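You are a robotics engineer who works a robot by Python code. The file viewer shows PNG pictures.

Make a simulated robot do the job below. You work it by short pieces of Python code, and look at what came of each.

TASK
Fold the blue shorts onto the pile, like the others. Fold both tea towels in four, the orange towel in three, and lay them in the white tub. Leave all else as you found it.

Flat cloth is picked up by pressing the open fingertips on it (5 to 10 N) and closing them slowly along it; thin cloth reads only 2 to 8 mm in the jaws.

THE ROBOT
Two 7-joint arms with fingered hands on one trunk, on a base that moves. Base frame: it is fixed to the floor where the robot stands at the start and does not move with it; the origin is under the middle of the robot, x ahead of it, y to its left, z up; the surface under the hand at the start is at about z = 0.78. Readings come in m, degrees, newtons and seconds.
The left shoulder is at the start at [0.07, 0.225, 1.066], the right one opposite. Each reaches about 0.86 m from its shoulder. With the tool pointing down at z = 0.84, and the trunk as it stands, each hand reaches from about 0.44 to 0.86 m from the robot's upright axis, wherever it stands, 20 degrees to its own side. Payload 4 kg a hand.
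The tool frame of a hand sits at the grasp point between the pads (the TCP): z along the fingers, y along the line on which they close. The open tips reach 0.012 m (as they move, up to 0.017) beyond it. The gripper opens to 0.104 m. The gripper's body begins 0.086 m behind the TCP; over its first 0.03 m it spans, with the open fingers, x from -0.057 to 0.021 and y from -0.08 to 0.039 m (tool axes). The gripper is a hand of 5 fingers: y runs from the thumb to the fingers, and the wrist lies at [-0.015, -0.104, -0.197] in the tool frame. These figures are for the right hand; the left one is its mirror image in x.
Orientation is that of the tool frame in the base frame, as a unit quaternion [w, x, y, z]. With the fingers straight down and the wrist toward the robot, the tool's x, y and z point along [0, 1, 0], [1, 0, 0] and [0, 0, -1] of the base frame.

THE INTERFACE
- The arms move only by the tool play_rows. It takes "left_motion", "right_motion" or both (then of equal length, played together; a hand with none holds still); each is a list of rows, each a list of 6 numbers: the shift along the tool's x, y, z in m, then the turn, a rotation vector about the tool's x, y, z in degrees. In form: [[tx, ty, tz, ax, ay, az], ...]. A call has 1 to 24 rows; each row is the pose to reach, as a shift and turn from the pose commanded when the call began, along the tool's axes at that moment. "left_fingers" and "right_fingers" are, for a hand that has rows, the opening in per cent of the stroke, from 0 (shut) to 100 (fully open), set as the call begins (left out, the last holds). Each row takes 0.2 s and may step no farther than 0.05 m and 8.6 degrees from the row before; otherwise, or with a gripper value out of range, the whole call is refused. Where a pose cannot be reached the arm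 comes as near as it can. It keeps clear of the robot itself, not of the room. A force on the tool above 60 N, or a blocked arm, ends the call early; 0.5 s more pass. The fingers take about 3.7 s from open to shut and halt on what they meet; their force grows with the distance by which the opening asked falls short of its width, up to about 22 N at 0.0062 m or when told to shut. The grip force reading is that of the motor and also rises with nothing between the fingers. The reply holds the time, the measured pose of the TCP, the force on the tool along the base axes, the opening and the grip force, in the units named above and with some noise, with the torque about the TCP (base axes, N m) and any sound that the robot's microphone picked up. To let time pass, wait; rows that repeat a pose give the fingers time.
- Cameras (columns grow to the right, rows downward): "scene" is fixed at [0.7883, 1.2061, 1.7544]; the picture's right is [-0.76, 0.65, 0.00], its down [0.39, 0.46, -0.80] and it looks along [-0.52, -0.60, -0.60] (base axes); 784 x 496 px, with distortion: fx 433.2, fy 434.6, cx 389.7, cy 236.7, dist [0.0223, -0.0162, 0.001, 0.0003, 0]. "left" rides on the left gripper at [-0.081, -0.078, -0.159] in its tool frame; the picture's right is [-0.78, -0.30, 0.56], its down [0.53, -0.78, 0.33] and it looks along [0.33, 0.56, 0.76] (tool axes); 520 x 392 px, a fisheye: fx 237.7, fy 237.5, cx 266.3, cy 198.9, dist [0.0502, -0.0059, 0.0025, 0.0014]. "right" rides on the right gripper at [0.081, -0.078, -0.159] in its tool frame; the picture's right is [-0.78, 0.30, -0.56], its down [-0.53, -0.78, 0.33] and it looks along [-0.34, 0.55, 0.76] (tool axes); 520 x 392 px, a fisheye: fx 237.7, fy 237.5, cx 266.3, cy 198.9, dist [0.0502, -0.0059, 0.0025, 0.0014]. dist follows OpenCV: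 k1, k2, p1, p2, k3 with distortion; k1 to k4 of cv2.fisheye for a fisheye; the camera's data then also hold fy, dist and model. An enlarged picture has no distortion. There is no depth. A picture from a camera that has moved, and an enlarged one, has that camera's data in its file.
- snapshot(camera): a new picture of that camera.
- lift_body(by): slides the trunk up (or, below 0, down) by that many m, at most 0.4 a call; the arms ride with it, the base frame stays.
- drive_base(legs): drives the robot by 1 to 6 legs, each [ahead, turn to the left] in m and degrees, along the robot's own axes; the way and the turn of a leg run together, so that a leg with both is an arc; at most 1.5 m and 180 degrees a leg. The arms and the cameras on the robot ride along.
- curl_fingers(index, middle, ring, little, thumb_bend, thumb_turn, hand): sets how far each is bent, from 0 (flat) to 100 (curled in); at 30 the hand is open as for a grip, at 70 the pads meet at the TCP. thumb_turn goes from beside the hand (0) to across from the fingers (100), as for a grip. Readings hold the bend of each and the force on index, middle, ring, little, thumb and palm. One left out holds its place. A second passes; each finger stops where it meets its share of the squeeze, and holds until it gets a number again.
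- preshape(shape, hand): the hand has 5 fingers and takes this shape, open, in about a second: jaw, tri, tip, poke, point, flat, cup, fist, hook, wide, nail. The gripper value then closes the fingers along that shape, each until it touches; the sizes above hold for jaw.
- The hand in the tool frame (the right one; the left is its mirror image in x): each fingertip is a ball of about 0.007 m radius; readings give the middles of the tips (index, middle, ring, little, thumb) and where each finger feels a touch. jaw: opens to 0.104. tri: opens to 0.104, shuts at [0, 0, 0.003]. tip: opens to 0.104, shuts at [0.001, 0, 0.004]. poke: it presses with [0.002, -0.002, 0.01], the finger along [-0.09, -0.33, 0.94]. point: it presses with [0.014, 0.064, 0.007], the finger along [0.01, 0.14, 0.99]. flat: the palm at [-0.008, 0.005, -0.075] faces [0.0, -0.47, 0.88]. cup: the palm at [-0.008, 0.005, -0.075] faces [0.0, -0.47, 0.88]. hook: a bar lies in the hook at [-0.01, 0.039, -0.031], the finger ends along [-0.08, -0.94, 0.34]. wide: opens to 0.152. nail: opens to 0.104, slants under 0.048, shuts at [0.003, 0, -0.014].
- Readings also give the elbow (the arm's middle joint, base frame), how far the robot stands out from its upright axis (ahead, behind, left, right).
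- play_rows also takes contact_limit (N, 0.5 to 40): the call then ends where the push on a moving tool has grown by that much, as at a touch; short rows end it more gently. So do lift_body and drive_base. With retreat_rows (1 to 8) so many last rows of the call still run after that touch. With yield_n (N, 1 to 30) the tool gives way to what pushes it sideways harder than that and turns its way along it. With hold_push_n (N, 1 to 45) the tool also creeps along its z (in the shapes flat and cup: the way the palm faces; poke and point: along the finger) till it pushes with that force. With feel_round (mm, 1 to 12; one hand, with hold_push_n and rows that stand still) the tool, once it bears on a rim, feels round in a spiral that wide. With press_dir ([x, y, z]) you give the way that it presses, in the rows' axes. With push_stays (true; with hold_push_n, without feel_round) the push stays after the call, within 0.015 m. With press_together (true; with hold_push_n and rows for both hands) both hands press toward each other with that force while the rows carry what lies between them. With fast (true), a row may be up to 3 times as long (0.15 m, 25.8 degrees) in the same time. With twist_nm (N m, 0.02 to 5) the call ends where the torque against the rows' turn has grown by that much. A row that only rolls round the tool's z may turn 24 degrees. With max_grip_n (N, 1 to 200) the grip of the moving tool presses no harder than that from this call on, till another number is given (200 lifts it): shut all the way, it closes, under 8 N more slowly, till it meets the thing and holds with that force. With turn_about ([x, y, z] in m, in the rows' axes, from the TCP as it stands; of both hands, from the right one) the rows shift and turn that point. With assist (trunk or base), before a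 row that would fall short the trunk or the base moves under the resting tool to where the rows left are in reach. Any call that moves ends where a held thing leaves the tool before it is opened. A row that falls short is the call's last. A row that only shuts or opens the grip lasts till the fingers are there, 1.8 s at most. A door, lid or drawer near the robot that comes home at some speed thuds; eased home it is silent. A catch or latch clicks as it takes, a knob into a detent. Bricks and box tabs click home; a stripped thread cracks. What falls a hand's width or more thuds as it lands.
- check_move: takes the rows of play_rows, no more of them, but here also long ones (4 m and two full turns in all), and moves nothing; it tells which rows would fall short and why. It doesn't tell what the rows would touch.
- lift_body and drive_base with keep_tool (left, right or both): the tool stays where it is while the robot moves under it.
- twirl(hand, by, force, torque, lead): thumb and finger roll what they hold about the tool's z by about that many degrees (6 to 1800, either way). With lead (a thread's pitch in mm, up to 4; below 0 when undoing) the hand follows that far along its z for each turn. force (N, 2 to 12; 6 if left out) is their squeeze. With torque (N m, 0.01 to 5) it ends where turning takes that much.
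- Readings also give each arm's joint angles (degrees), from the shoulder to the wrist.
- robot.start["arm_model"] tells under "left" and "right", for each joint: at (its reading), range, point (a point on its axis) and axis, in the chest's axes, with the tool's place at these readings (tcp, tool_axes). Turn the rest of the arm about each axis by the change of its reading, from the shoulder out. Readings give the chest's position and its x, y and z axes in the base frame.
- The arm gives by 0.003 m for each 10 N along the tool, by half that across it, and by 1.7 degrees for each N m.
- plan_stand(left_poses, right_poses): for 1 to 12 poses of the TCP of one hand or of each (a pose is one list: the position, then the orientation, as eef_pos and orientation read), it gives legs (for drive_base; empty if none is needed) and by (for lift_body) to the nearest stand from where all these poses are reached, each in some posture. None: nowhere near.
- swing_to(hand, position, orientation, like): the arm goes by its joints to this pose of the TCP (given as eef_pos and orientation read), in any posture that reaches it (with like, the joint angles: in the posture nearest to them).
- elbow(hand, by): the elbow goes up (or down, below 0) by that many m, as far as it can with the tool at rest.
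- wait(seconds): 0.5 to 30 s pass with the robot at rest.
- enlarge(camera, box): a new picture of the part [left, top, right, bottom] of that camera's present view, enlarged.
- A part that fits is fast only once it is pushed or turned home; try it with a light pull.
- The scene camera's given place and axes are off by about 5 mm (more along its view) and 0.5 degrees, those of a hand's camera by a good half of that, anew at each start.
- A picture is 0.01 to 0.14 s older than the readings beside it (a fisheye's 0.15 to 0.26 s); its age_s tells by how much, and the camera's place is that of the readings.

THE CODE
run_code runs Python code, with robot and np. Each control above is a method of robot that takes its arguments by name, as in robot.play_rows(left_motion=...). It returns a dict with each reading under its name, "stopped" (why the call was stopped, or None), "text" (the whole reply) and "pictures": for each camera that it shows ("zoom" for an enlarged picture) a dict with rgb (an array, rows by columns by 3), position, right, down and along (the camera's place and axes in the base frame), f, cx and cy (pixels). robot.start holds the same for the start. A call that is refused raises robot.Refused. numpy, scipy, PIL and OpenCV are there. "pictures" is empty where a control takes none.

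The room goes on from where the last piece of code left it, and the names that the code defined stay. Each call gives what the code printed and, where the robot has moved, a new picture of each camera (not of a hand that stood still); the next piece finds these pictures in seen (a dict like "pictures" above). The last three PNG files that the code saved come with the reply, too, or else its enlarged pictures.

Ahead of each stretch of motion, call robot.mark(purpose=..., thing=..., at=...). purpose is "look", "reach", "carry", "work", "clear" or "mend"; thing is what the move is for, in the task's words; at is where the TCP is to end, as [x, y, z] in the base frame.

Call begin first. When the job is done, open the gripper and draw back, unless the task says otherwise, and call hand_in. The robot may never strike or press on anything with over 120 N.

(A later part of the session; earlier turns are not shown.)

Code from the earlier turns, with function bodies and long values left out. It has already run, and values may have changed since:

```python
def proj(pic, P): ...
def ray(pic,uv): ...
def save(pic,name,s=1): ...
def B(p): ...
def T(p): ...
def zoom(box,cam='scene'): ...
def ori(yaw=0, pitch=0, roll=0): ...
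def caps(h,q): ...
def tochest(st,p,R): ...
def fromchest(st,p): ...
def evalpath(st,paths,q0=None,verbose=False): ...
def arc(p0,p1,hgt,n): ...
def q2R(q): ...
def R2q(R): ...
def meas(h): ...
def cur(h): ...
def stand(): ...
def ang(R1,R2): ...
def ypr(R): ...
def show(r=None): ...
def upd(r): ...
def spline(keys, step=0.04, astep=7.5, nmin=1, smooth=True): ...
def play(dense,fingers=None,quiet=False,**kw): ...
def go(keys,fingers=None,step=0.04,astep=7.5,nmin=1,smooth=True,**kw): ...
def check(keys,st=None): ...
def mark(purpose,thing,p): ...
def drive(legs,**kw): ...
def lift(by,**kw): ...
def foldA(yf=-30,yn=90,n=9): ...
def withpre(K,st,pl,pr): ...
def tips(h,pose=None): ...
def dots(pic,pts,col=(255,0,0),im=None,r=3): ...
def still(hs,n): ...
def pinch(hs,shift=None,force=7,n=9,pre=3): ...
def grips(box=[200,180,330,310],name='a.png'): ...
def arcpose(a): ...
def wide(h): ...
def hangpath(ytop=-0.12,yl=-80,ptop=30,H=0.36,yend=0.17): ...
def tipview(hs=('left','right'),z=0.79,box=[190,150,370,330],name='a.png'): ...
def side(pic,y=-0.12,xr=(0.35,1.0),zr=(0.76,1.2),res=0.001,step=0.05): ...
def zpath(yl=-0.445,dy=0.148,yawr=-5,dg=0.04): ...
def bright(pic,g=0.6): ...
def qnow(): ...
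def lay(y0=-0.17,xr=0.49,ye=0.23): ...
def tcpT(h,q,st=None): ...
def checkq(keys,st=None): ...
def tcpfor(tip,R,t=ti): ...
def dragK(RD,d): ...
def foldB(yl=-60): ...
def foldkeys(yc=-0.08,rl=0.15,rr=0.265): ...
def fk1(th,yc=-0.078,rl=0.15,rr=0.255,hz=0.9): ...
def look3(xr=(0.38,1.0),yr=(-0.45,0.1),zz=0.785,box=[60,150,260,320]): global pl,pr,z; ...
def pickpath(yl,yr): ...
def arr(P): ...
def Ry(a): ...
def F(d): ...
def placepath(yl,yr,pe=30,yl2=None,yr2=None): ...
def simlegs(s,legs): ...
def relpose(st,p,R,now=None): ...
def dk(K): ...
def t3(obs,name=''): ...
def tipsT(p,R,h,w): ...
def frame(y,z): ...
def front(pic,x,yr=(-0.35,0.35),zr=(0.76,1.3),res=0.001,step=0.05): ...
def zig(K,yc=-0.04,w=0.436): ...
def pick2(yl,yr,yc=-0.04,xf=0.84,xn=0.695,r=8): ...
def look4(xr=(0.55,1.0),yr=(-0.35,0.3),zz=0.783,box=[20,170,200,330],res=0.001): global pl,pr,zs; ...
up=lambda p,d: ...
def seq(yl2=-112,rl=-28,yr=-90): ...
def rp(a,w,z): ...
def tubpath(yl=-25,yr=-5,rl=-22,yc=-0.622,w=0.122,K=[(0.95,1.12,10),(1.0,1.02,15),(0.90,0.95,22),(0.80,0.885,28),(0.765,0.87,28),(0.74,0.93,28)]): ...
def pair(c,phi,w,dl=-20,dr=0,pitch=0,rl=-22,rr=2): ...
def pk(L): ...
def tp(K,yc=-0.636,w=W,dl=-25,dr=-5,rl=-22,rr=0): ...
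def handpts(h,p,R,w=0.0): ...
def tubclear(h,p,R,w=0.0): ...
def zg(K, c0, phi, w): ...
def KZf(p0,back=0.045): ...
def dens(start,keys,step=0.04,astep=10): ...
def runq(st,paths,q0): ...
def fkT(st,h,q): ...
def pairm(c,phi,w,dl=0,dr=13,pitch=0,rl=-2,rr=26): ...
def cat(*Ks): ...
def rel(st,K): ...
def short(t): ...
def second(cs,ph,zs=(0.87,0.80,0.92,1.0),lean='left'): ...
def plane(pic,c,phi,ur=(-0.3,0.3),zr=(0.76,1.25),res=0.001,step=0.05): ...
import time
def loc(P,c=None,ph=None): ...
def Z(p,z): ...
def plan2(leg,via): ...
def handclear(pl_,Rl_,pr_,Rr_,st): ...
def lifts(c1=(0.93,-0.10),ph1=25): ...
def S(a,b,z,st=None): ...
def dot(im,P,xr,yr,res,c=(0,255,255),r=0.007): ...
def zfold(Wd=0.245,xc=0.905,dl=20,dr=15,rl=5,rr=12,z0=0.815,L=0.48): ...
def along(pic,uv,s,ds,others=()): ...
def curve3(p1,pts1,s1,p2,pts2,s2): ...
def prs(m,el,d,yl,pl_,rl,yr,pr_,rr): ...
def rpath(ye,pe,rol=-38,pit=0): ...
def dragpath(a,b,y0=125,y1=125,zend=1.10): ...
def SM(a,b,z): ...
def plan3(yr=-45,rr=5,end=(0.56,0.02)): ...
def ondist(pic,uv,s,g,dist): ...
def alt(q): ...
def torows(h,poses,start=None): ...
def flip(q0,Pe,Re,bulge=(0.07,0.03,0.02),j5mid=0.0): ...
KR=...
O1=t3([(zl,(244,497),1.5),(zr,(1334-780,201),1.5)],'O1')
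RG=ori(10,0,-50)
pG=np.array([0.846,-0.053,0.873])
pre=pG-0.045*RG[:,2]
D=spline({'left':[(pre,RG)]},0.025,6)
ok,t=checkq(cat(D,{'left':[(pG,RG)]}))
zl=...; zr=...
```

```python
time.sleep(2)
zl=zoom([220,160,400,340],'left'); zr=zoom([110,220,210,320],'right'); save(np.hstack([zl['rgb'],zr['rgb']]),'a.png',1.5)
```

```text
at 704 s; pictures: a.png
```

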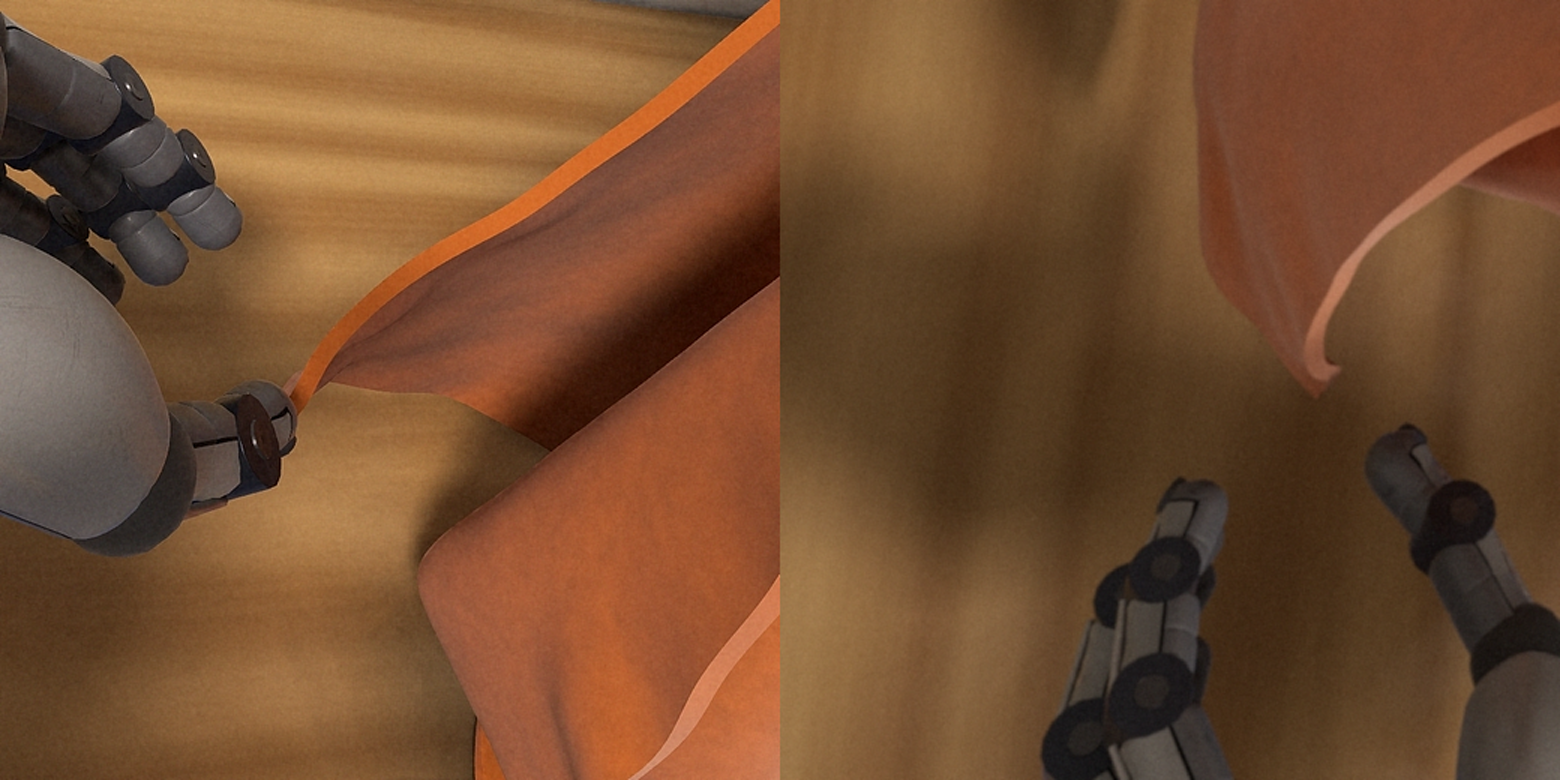

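```python
upd(robot.wait(seconds=3))
ims=[]
for i in range(3):
    zr=zoom([135,245,205,315],'right'); ims.append(zr['rgb']); time.sleep(0.25)
save(np.hstack(ims),'b.png',0.9)
zl=zoom([220,160,400,340],'left'); zr=zoom([110,220,210,320],'right'); save(np.hstack([zl['rgb'],zr['rgb']]),'a.png',1.5)
```

```text
at 707 s; pictures: scene, b.png, a.png
```

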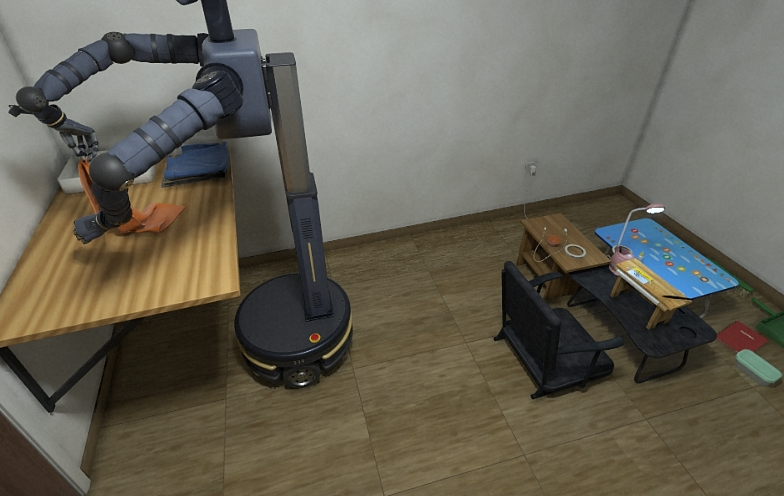

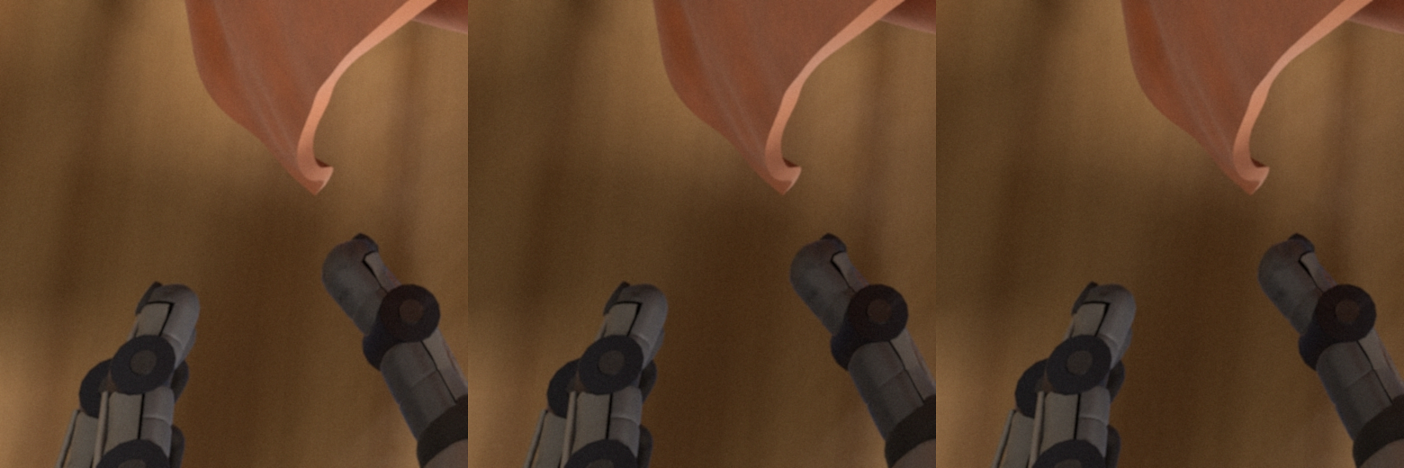

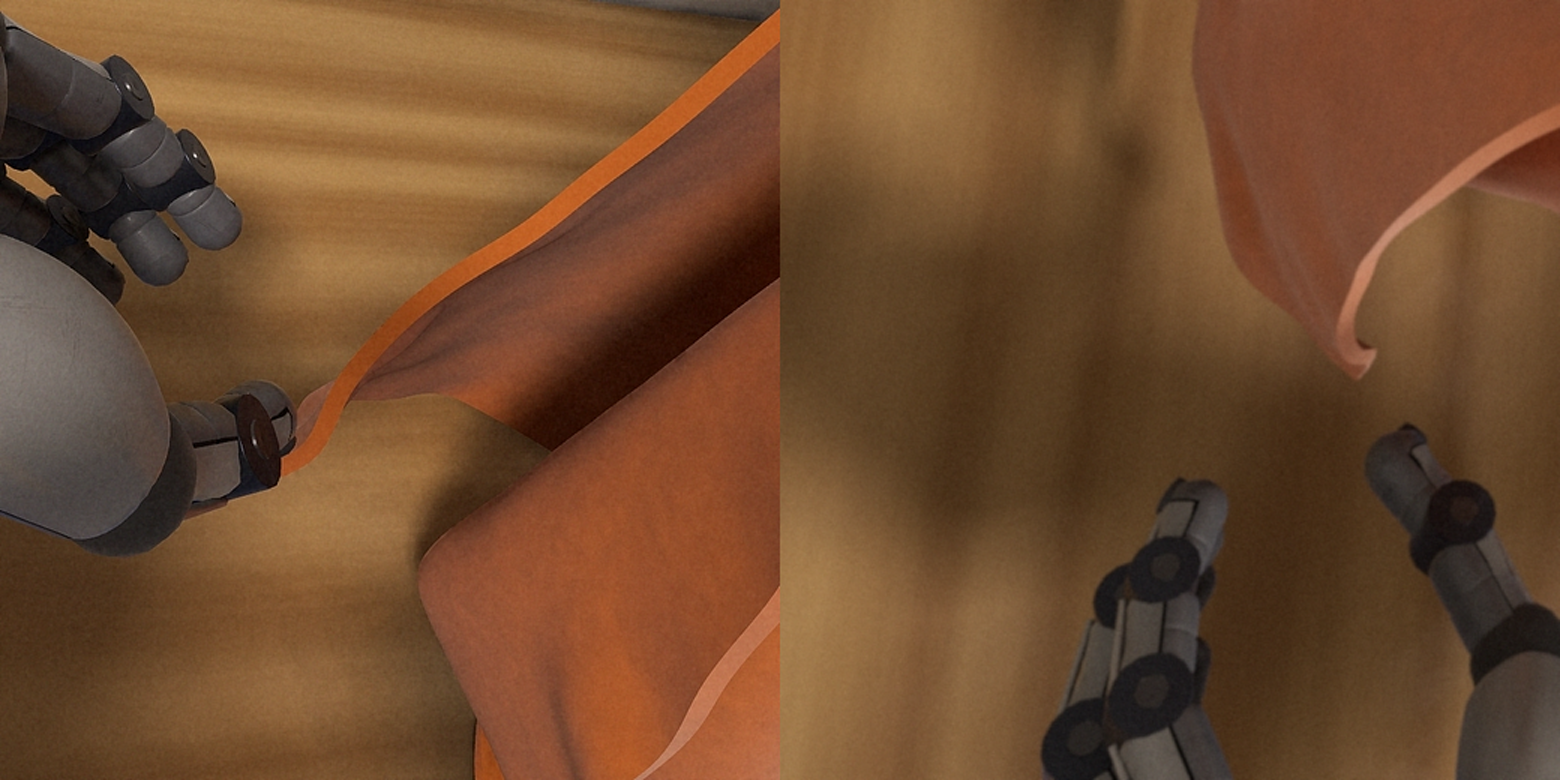

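```python
t3([(zl,(283,488),1.5),(zr,(1380-780,362),1.5)],'O1 at one end of the swing')
O1=t3([(zl,(262,470),1.5),(zr,(1364-780,374),1.5)],'O1 now')
print('H1'); H1p=curve3(zr,[(584,374),(585,358),(566,335),(572,295),(600,240),(660,190),(760,122)],1.5,zl,[(310,452),(335,400),(380,340),(450,280)],1.5)
print('H2'); H2p=curve3(zr,[(584,374),(550,350),(505,305),(455,265),(430,180),(415,80)],1.5,zl,[(305,402),(335,382),(400,398)],1.5)
p,R=meas('left'); print(R.T@(O1-p),[ (R.T@(q-p)).round(3) for q in H1p+H2p])
```

```text
O1 at one end of the swing [ 0.8123 -0.0445  0.867 ] [0.0016 0.0016]
O1 now [ 0.8167 -0.0409  0.8658] [0.0008 0.0008]
H1
(310, 452) [ 0.821 -0.057  0.862] [0. 0.]
(335, 400) [ 0.827 -0.058  0.882] [0. 0.]
(380, 340) [ 0.832 -0.062  0.903] [0. 0.]
(450, 280) [ 0.837 -0.072  0.923] [0. 0.]
H2
(305, 402) [ 0.849 -0.075  0.828] [0.0001 0.0001]
(335, 382) [ 0.853 -0.084  0.833] [0.0001 0.0001]
(400, 398) [ 0.857 -0.12   0.808] [0.0006 0.0006]
[ 0.0165 -0.0275  0.0373] [array([ 0.009, -0.026,  0.053]), array([-0.007, -0.02 ,  0.041]), array([-0.027, -0.016,  0.031]), array([-0.049, -0.013,  0.027]), array([ 0.021, -0.002,  0.092]), array([0.01 , 0.001, 0.096]), array([ 0.006, -0.001,  0.139])]
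at 707 s; pictures: none, as the robot has not moved
```

```python
p,R=meas('left'); R=RG
pG=p+R@np.array([0.001,-0.019,0.053])
K={'left':[(p+R@np.array([0.001,-0.022,0.018]),RG),(p+R@np.array([0.001,-0.022,0.036]),RG),(pG,RG)]}
D=spline(K,0.015,6); ok,t=checkq(D); print(ok,t,pG)
if ok:
    play(D)
    zl=zoom([200,160,380,340],'left'); zr=zoom([110,220,210,320],'right'); save(np.hstack([zl['rgb'],zr['rgb']]),'a.png',1.5)
```

```text
True  [ 0.8289 -0.0611  0.8675]
left p [ 0.8291 -0.0605  0.8675] ypr [ 10.1  -0.2 -50.1] F [ 2.8  2.6 -4.6] w 0.0299 gf 0.1 ff [0.1, 0.0, 0.0, 0.0, 0.1, 0.0] q [65, 28, -123, 82, 145, 34, 10] elb [0.62 0.28 1.21]
right p [ 0.8152 -0.1162  1.1005] ypr [-119.6  -12.1   -8. ] F [-0.2 -0.7  1.2] w 0.0 gf 22.5 ff [0.1, 0.1, 0.0, 0.1, 0.0, 0.1] q [99, -3, -115, 54, -66, 101, -16] elb [ 0.64 -0.28  1.39]
stand [ 0.261 -0.061 -4.629  1.347] t 708.9
at 709 s; pictures: scene, left, a.png
```

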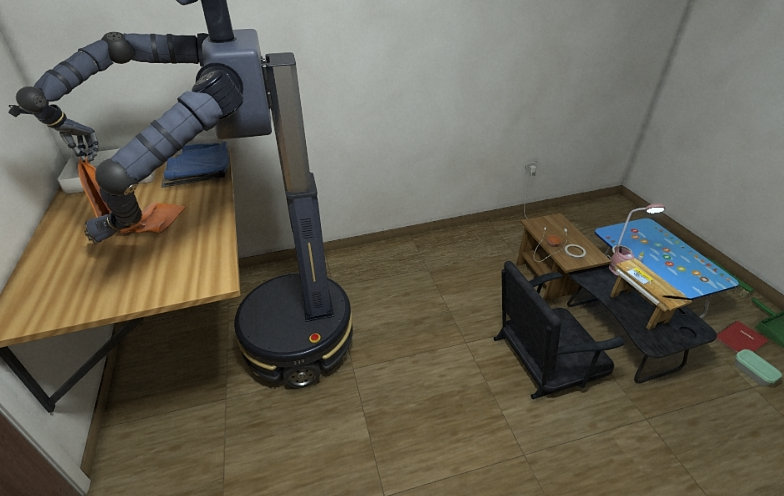

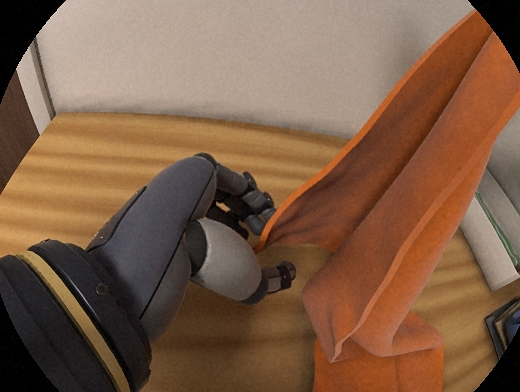

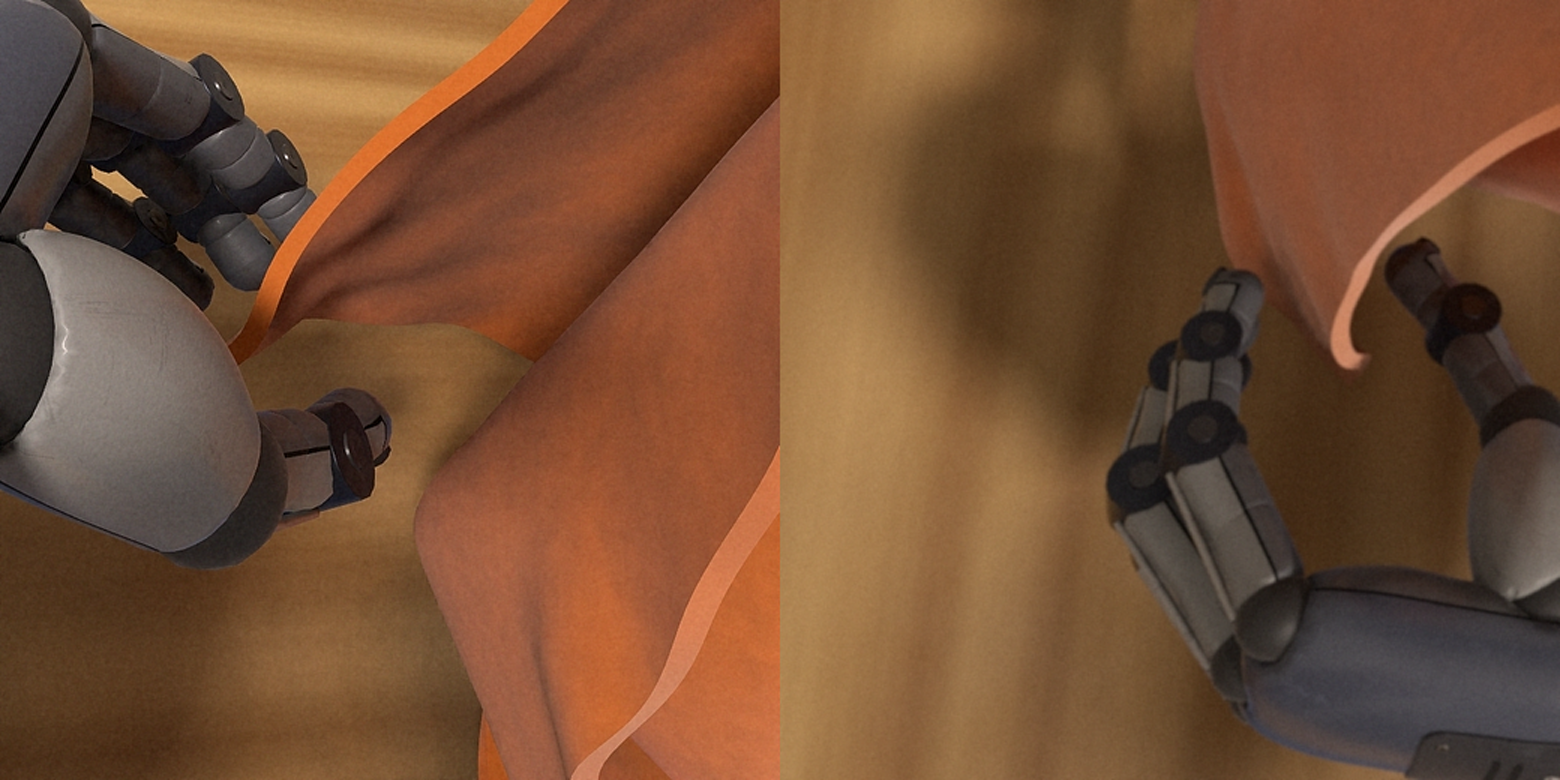

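```python
p,R=meas('left')
def toolpt(pic,uv,s,y0):
    d=R.T@T(ray(pic,(uv[0]/s,uv[1]/s))); o=R.T@(T(pic['position'])-p); return (o+d*(y0-o[1])/d[1]).round(3)
for uv in [(245,360),(275,340),(305,319),(370,323),(440,324),(490,336)]: print('H2',uv,[toolpt(zl,uv,1.5,y) for y in (0,0.005,0.01)])
for uv in [(255,335),(280,270),(330,200),(400,130)]: print('H1',uv,[toolpt(zl,uv,1.5,y) for y in (0,0.005)])
a=curve3(zr,[(572,368),(545,340),(495,295),(455,250),(435,180),(418,80)],1.5,zl,[(275,340),(305,319),(370,323),(440,324)],1.5); print([(R.T@(q-p)).round(3) for q in a])
a=curve3(zr,[(588,358),(566,345),(568,295),(600,240),(660,190),(760,122)],1.5,zl,[(255,335),(280,270),(330,200),(400,130)],1.5); print([(R.T@(q-p)).round(3) for q in a])
```

```text
H2 (245, 360) [array([0.019, 0.   , 0.009]), array([0.025, 0.005, 0.02 ]), array([0.031, 0.01 , 0.03 ])]
H2 (275, 340) [array([0.009, 0.   , 0.008]), array([0.015, 0.005, 0.019]), array([0.02 , 0.01 , 0.029])]
H2 (305, 319) [array([-0.001,  0.   ,  0.007]), array([0.004, 0.005, 0.017]), array([0.01 , 0.01 , 0.028])]
H2 (370, 323) [array([-0.007,  0.   ,  0.027]), array([-0.002,  0.005,  0.039]), array([0.003, 0.01 , 0.051])]
H2 (440, 324) [array([-0.015,  0.   ,  0.05 ]), array([-0.011,  0.005,  0.063]), array([-0.007,  0.01 ,  0.077])]
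H2 (490, 336) [array([-0.019,  0.   ,  0.077]), array([-0.015,  0.005,  0.092]), array([-0.011,  0.01 ,  0.107])]
H1 (255, 335) [array([0.009, 0.   , 0.001]), array([0.015, 0.005, 0.011])]
H1 (280, 270) [array([-0.011,  0.   , -0.018]), array([-0.007,  0.005, -0.009])]
H1 (330, 200) [array([-0.031,  0.   , -0.03 ]), array([-0.028,  0.005, -0.022])]
H1 (400, 130) [array([-0.05 ,  0.   , -0.037]), array([-0.048,  0.005, -0.029])]
(275, 340) [ 0.845 -0.071  0.823] [0. 0.]
(305, 319) [ 0.849 -0.079  0.829] [0.0001 0.0001]
(370, 323) [ 0.854 -0.103  0.816] [0.0001 0.0001]
(440, 324) [ 0.856 -0.122  0.817] [0.0037 0.0037]
[array([0.025, 0.014, 0.038]), array([0.016, 0.016, 0.041]), array([0.01 , 0.017, 0.068]), array([-0.003,  0.016,  0.083])]
(255, 335) [ 0.824 -0.053  0.869] [0. 0.]
(280, 270) [ 0.828 -0.054  0.887] [0.0001 0.0001]
(330, 200) [ 0.833 -0.06   0.905] [0. 0.]
(400, 130) [ 0.838 -0.07   0.921] [0. 0.]
[array([ 0.005, -0.004, -0.008]), array([-0.011,  0.   , -0.018]), array([-0.029,  0.004, -0.024]), array([-0.048,  0.007, -0.026])]
at 709 s; pictures: none, as the robot has not moved
```

```python
p,R=cur('left')
play({'left':[(p+R@np.array([-0.002*min(i+1,2),0.001*min(i+1,2),0]),R) for i in range(6)]},fingers={'left':0})
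zl=zoom([200,160,380,340],'left'); zr=zoom([110,220,210,320],'right'); save(np.hstack([zl['rgb'],zr['rgb']]),'a.png',1.5)
print(np.linalg.norm(meas('left')[0]-meas('right')[0]))
```

```text
left p [ 0.8314 -0.0632  0.8709] ypr [ 10.1  -0.2 -50.1] F [-1.3 -0.2 -4.4] w 0.0 gf 21.7 ff [0.0, 0.0, 0.0, 0.1, 0.0, 0.0] q [65, 28, -123, 82, 146, 34, 10] elb [0.63 0.28 1.21]
right p [ 0.8152 -0.1162  1.1006] ypr [-119.6  -12.1   -8. ] F [-0.2 -0.5  1.2] w 0.0 gf 22.4 ff [0.0, 0.0, 0.1, 0.1, 0.0, 0.0] q [99, -3, -115, 54, -66, 101, -16] elb [ 0.64 -0.28  1.39]
stand [ 0.261 -0.061 -4.629  1.347] t 710.6
0.2362818232535038
at 711 s; pictures: scene, left, a.png
```

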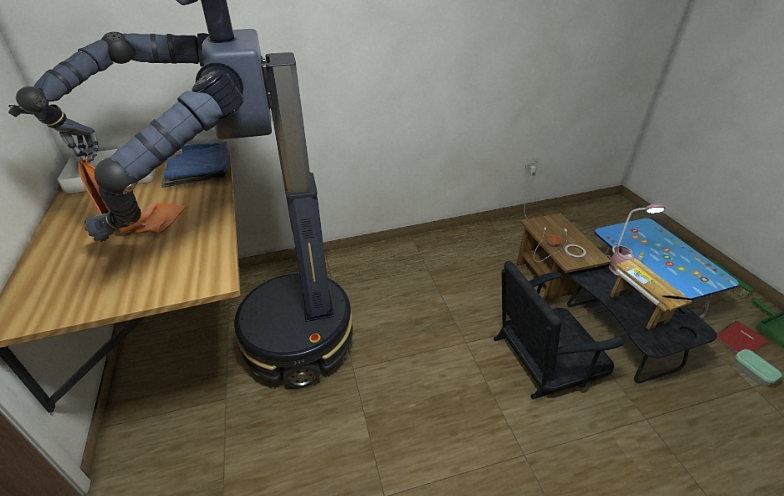

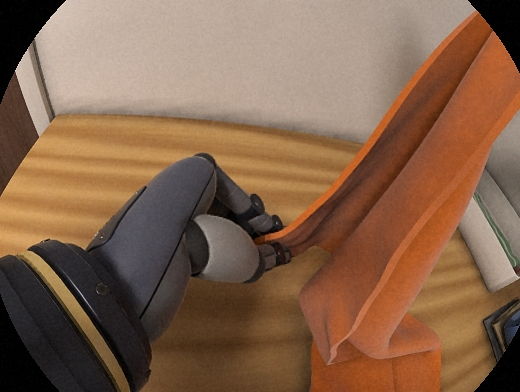

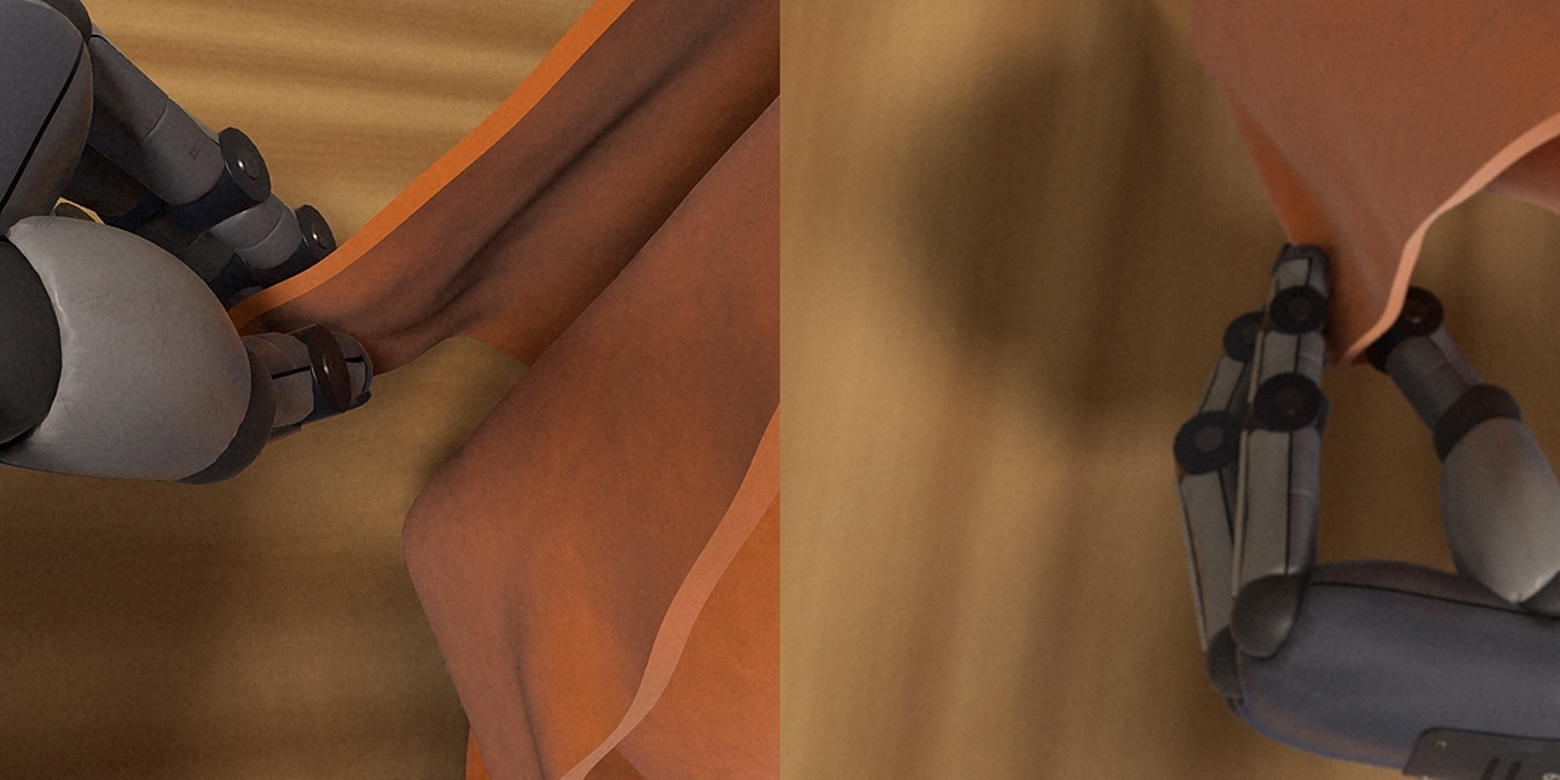

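```python
QN=qnow(); s0=stand(); hh=s0[2]
K={'right':[((0.812,-0.13,1.135),ori(272,-5,0)),((0.80,-0.165,1.19),ori(312,5,5)),((0.785,-0.195,1.26),ori(338,14,10)),((0.77,-0.21,1.33),ori(349,18,12))],
   'left':[((0.838,-0.035,0.935),ori(6,4,-46)),((0.835,0.01,1.065),ori(-4,10,-36)),((0.83,0.025,1.21),ori(-13,15,-22)),((0.83,0.02,1.33),ori(-19,18,-12))]}
D=spline(K,0.028,6); n=len(D['left']); print(n,F(evalpath(s0,D)),runq(s0,D,QN))
print([round(float(np.linalg.norm(a[0]-b[0])),3) for a,b in zip(D['left'],D['right'])])
ok,t=checkq({h:D[h][:24] for h in D}); print(ok,t)
if ok and n<=24:
    mark('work','orange towel',K['right'][-1][0])
    play(D); time.sleep(2)
    zo=zoom([30,50,190,260]); save(zo,'c.png',1.3)
```

```text
22 {'err': 0.015, 'arms': 0.09, 'chest': 0.051, 'margin': 1.0, 'elb_y': -0.41, 'elb_z': 1.18} {'left': array([ 137.9376,   48.9912, -124.1513,  115.6246,   76.9542,  -37.8215,   66.5061]), 'right': array([ 116.1864,   45.9356,  -91.7415,  126.4123, -120.0229,   79.7964,  -86.7464])}
[0.234, 0.232, 0.229, 0.227, 0.224, 0.221, 0.219, 0.218, 0.217, 0.217, 0.217, 0.218, 0.219, 0.22, 0.223, 0.226, 0.229, 0.231, 0.233, 0.235, 0.237, 0.238]
False left hand would fall short: row 14, 15, 16, 17, 18, 19, 20, 21, 22 (row 14: joint 3, 5 at its end (1 is at the shoulder); short by 0.021 m
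at 711 s; pictures: scene
```

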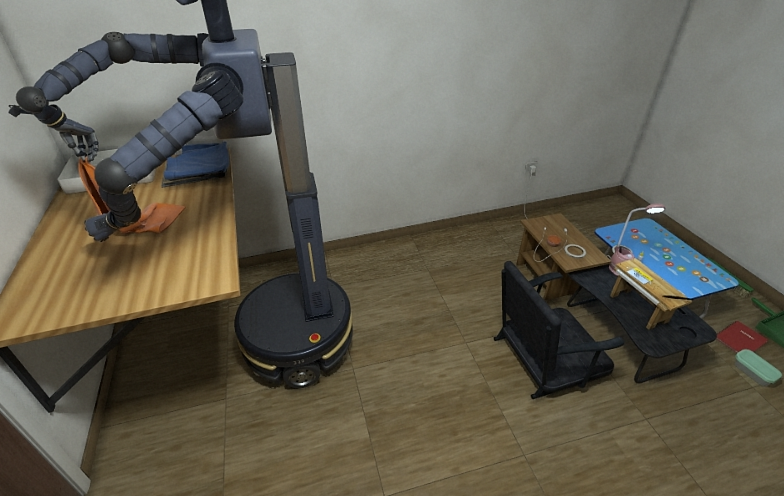

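```python
good=[]
for y1,p1,r1,y2,p2,r2 in [(-5,0,-35,-12,0,-20),(-10,-5,-40,-18,0,-25),(0,-5,-30,-10,0,-15),(-15,0,-42,-25,5,-30),(5,-10,-35,-8,-5,-20),(-10,5,-25,-15,10,-15),(-20,-5,-45,-25,0,-30)]:
    K={'right':[((0.812,-0.125,1.12),ori(265,-7,-2)),((0.805,-0.155,1.165),ori(300,3,3)),((0.785,-0.195,1.25),ori(335,14,10)),((0.77,-0.21,1.33),ori(349,18,12))],
       'left':[((0.845,-0.03,0.915),ori(y1,p1,r1)),((0.84,0.005,1.02),ori(y2,p2,r2)),((0.83,0.025,1.19),ori(-16,10,-15)),((0.83,0.02,1.33),ori(-19,18,-12))]}
    D=spline(K,0.03,6.5); n=len(D['left']); ok,t=checkq({h:D[h][:24] for h in D}); e=F(evalpath(s0,D))
    print((y1,p1,r1,y2,p2,r2),n,ok,short(t),e['arms'],max(round(float(np.linalg.norm(a[0]-b[0])),3) for a,b in zip(D['left'],D['right'])))
    if ok and n<=24: good.append((K,D))
```

```text
(-5, 0, -35, -12, 0, -20) 21 False left: row 7, 8, 9, 10, 11, 12, 13, 14, 15, 16, 17, 18, 19, 20, 21 (row 7: j 0.078 0.238
(-10, -5, -40, -18, 0, -25) 21 False left: row 10, 11, 12, 13, 14, 15, 16, 17, 18, 19, 20, 21 (row 10: joint 3,  0.087 0.238
(0, -5, -30, -10, 0, -15) 21 False left: row 4, 5, 6, 7, 8, 9, 10, 11, 12, 13, 14, 15, 16, 17, 18, 19, 20, 21  0.062 0.238
(-15, 0, -42, -25, 5, -30) 21 True  0.072 0.238
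(5, -10, -35, -8, -5, -20) 21 False left: row 4, 5, 6, 7, 8, 9, 10, 11, 12, 13, 14, 15, 16, 17, 18, 19, 20, 21  0.065 0.238
(-10, 5, -25, -15, 10, -15) 22 False left: row 7, 8, 9, 10, 11, 12, 13, 14, 15, 16, 17, 18, 19, 20, 21, 22 (row  0.068 0.238
(-20, -5, -45, -25, 0, -30) 22 True  0.072 0.238
at 711 s; pictures: scene
```

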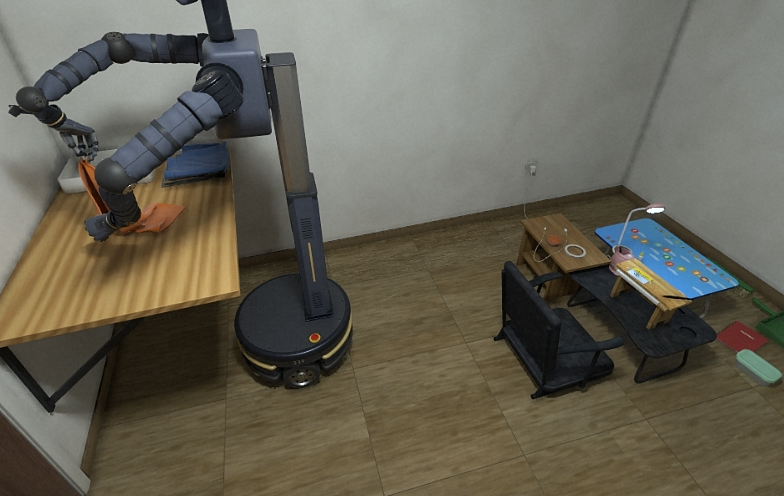

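```python
K,D=good[-1]
mark('work','orange towel',K['right'][-1][0])
play(D); time.sleep(2)
zo=zoom([30,50,190,260]); save(zo,'c.png',1.3)
```

```text
left p [0.8294 0.0203 1.3303] ypr [-19.   18.2 -12. ] F [3.8 1.  0.7] w 0.0 gf 21.8 ff [0.0, 0.0, 0.0, 0.1, 0.0, 0.1] q [108, 54, -87, 116, 70, -57, 59] elb [0.57 0.4  1.41]
right p [ 0.7699 -0.2105  1.3312] ypr [-10.7  18.   12.1] F [ 0.4 -1.5  0.3] w 0.0 gf 22.1 ff [0.0, 0.1, 0.0, 0.1, 0.0, 0.0] q [131, 44, -108, 126, -116, 70, -82] elb [ 0.49 -0.52  1.51]
stand [ 0.261 -0.061 -4.629  1.347] t 716.7
at 719 s; pictures: scene, right, left, c.png
```

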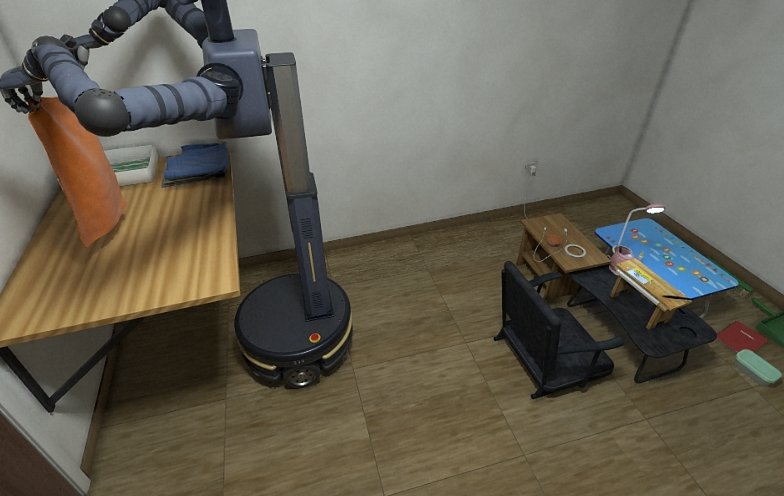

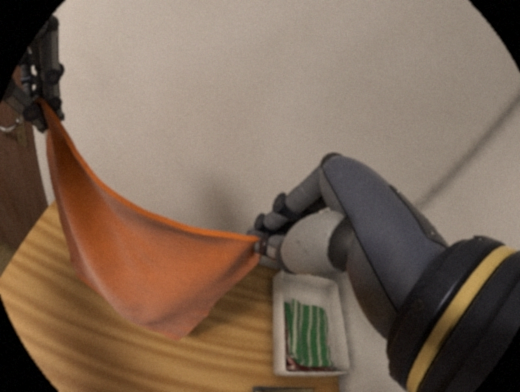

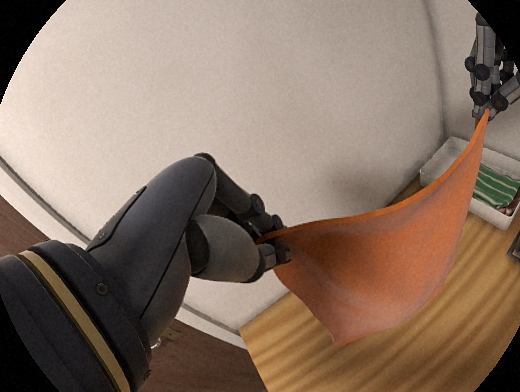

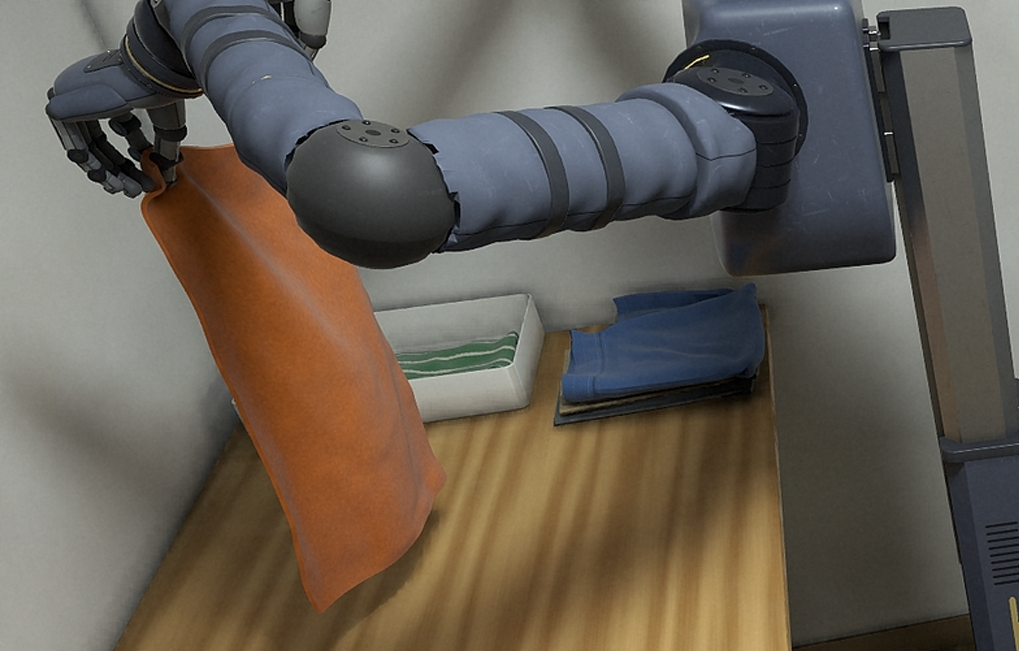

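```python
import time
sc=robot.snapshot(camera='scene')['pictures']['scene']
pl=robot.snapshot(camera='left')['pictures']['left']
pr=robot.snapshot(camera='right')['pictures']['right']
save(sc,'sc.png',1.5); save(pl,'pl.png',1.5); save(pr,'pr.png',1.5)
print(stand(), meas('left'), meas('right'))
```

```text
(np.float64(0.2611135530780036), np.float64(-0.06059762700783416), np.float64(-4.629111726763148), np.float64(1.3469)) (array([0.8294, 0.0203, 1.3303]), array([[ 0.3799,  0.8983,  0.2209],
       [ 0.9035, -0.3092, -0.2967],
       [-0.1982,  0.3123, -0.9291]])) (array([ 0.7699, -0.2105,  1.3312]), array([[ 0.1185,  0.9342,  0.3366],
       [ 0.9728, -0.1772,  0.1494],
       [ 0.1992,  0.3097, -0.9297]]))
at 719 s; pictures: sc.png, pl.png, pr.png
```

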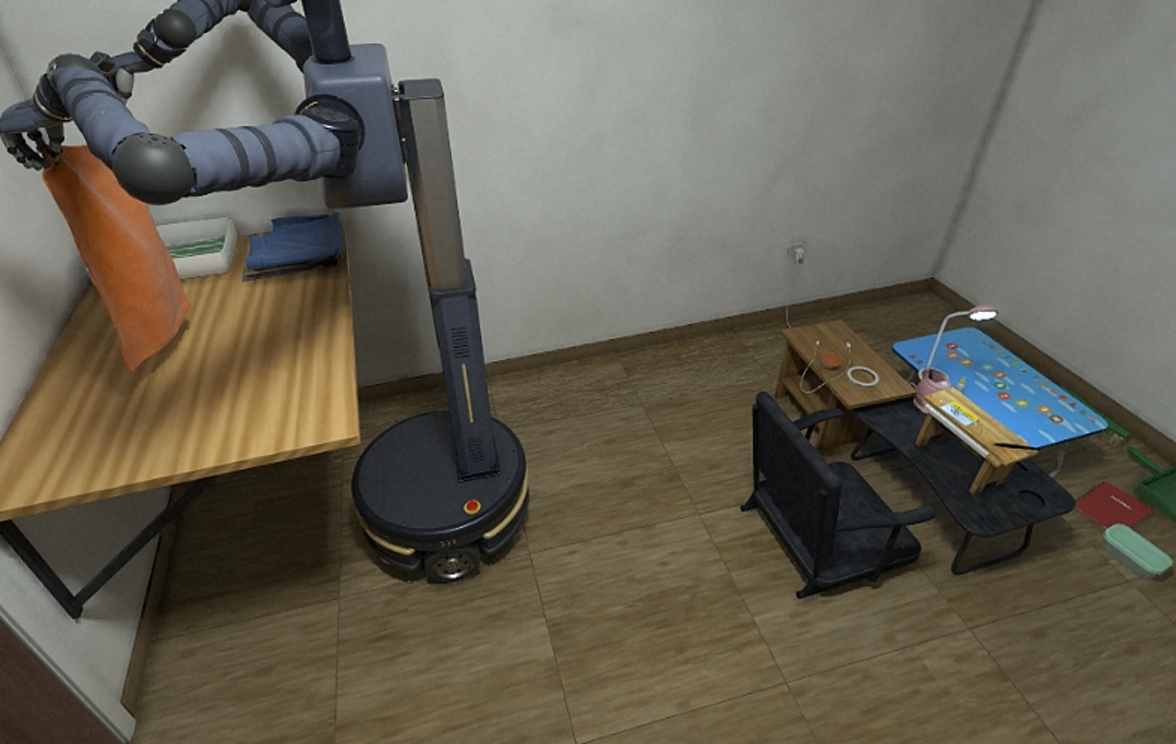

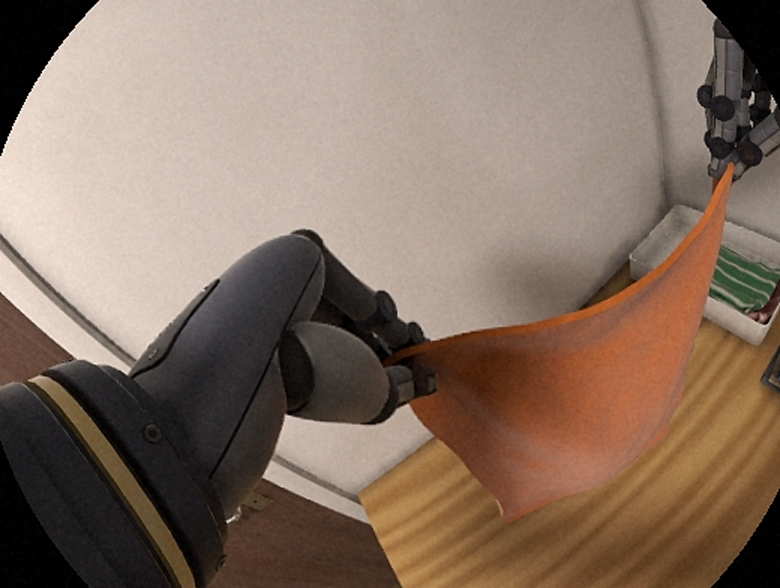

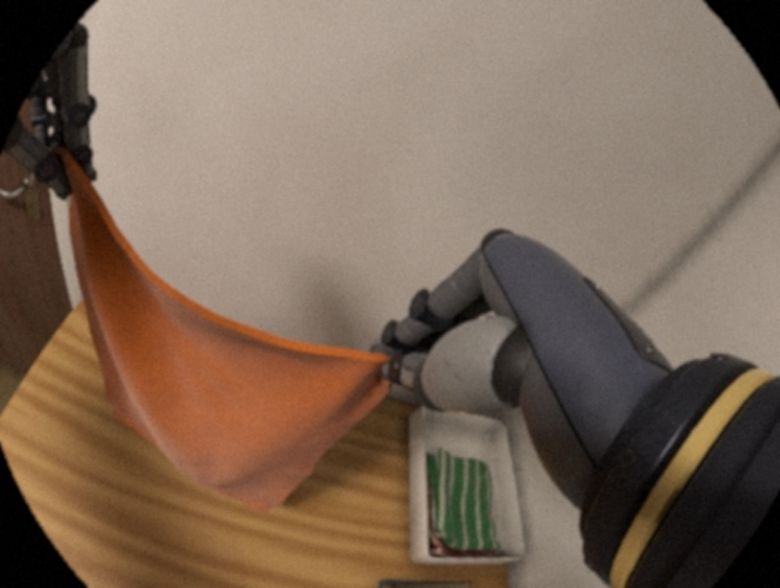

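```python
z=zoom([10,70,150,260]); save(z,'z.png',1)
print(z['rgb'].shape)
t3([(pl,(506,521),1.5),(sc,(131,371),1.5),(pr,(112,413),1.5)],'BL')
t3([(pl,(506,521),1.5),(sc,(131,371),1.5)],'BL2')
t3([(pr,(270,511),1.5),(sc,(188,318),1.5)],'BR')
zl=zoom([230,200,500,370],'left'); zr=zoom([30,190,300,360],'right')
save(zl,'zl.png'); save(zr,'zr.png')
print(zl['rgb'].shape)
```

```text
(501, 784, 3)
BL [0.8522 0.0624 0.8819] [0.0026 0.0032 0.0037]
BL2 [0.8521 0.0598 0.8788] [0.0015 0.0015]
BR [ 0.7937 -0.2278  0.8199] [0.0019 0.0019]
(520, 520, 3)
at 719 s; pictures: z.png, zl.png, zr.png
```

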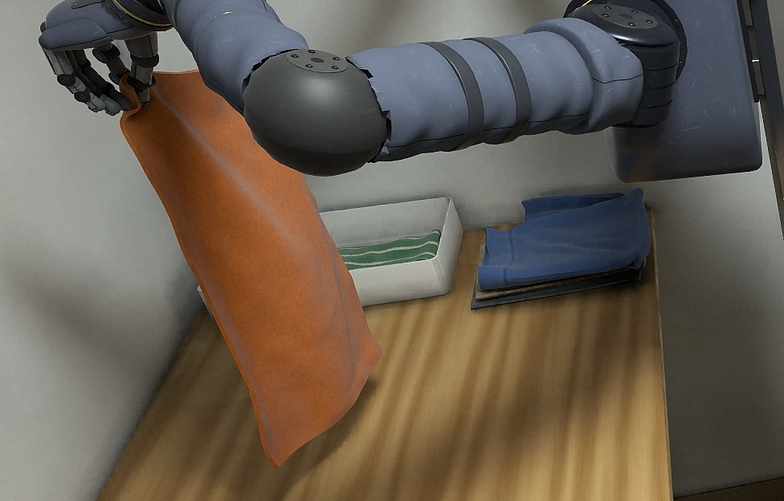

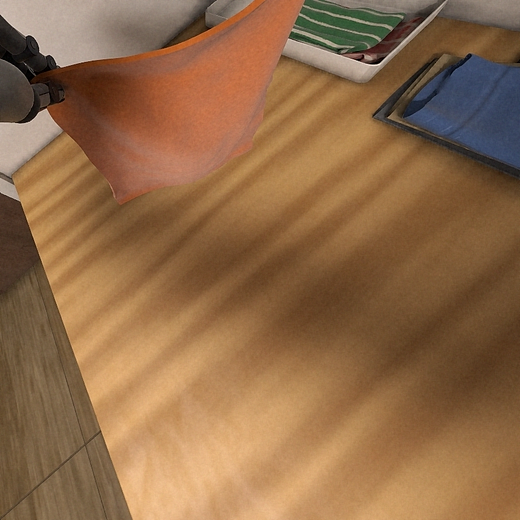

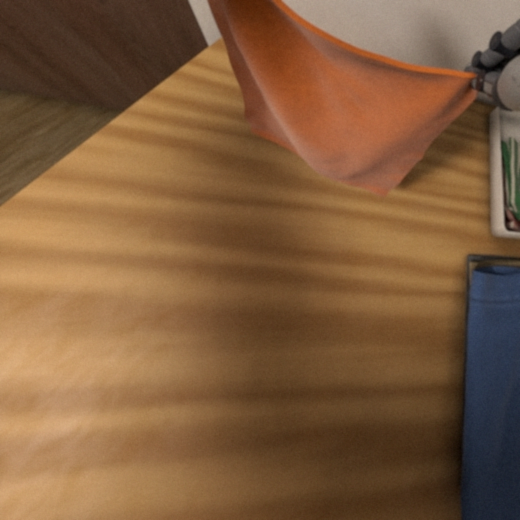

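```python
z1=zoom([10,80,70,130]); z2=zoom([60,180,140,255]); 
z3=zoom([10,60,110,170],'right'); z4=zoom([440,70,520,170],'left'); z5=zoom([230,200,330,300],'left'); z6=zoom([210,190,310,290],'right')
save(np.vstack([z1['rgb'],z2['rgb']]),'a.png')
save(np.vstack([np.hstack([z3['rgb'],z4['rgb']]),np.hstack([z5['rgb'],z6['rgb']])]),'b.png')
print(z1['rgb'].shape,z2['rgb'].shape,z3['rgb'].shape)
```

```text
(501, 784, 3) (501, 784, 3) (520, 520, 3)
at 719 s; pictures: a.png, b.png
```

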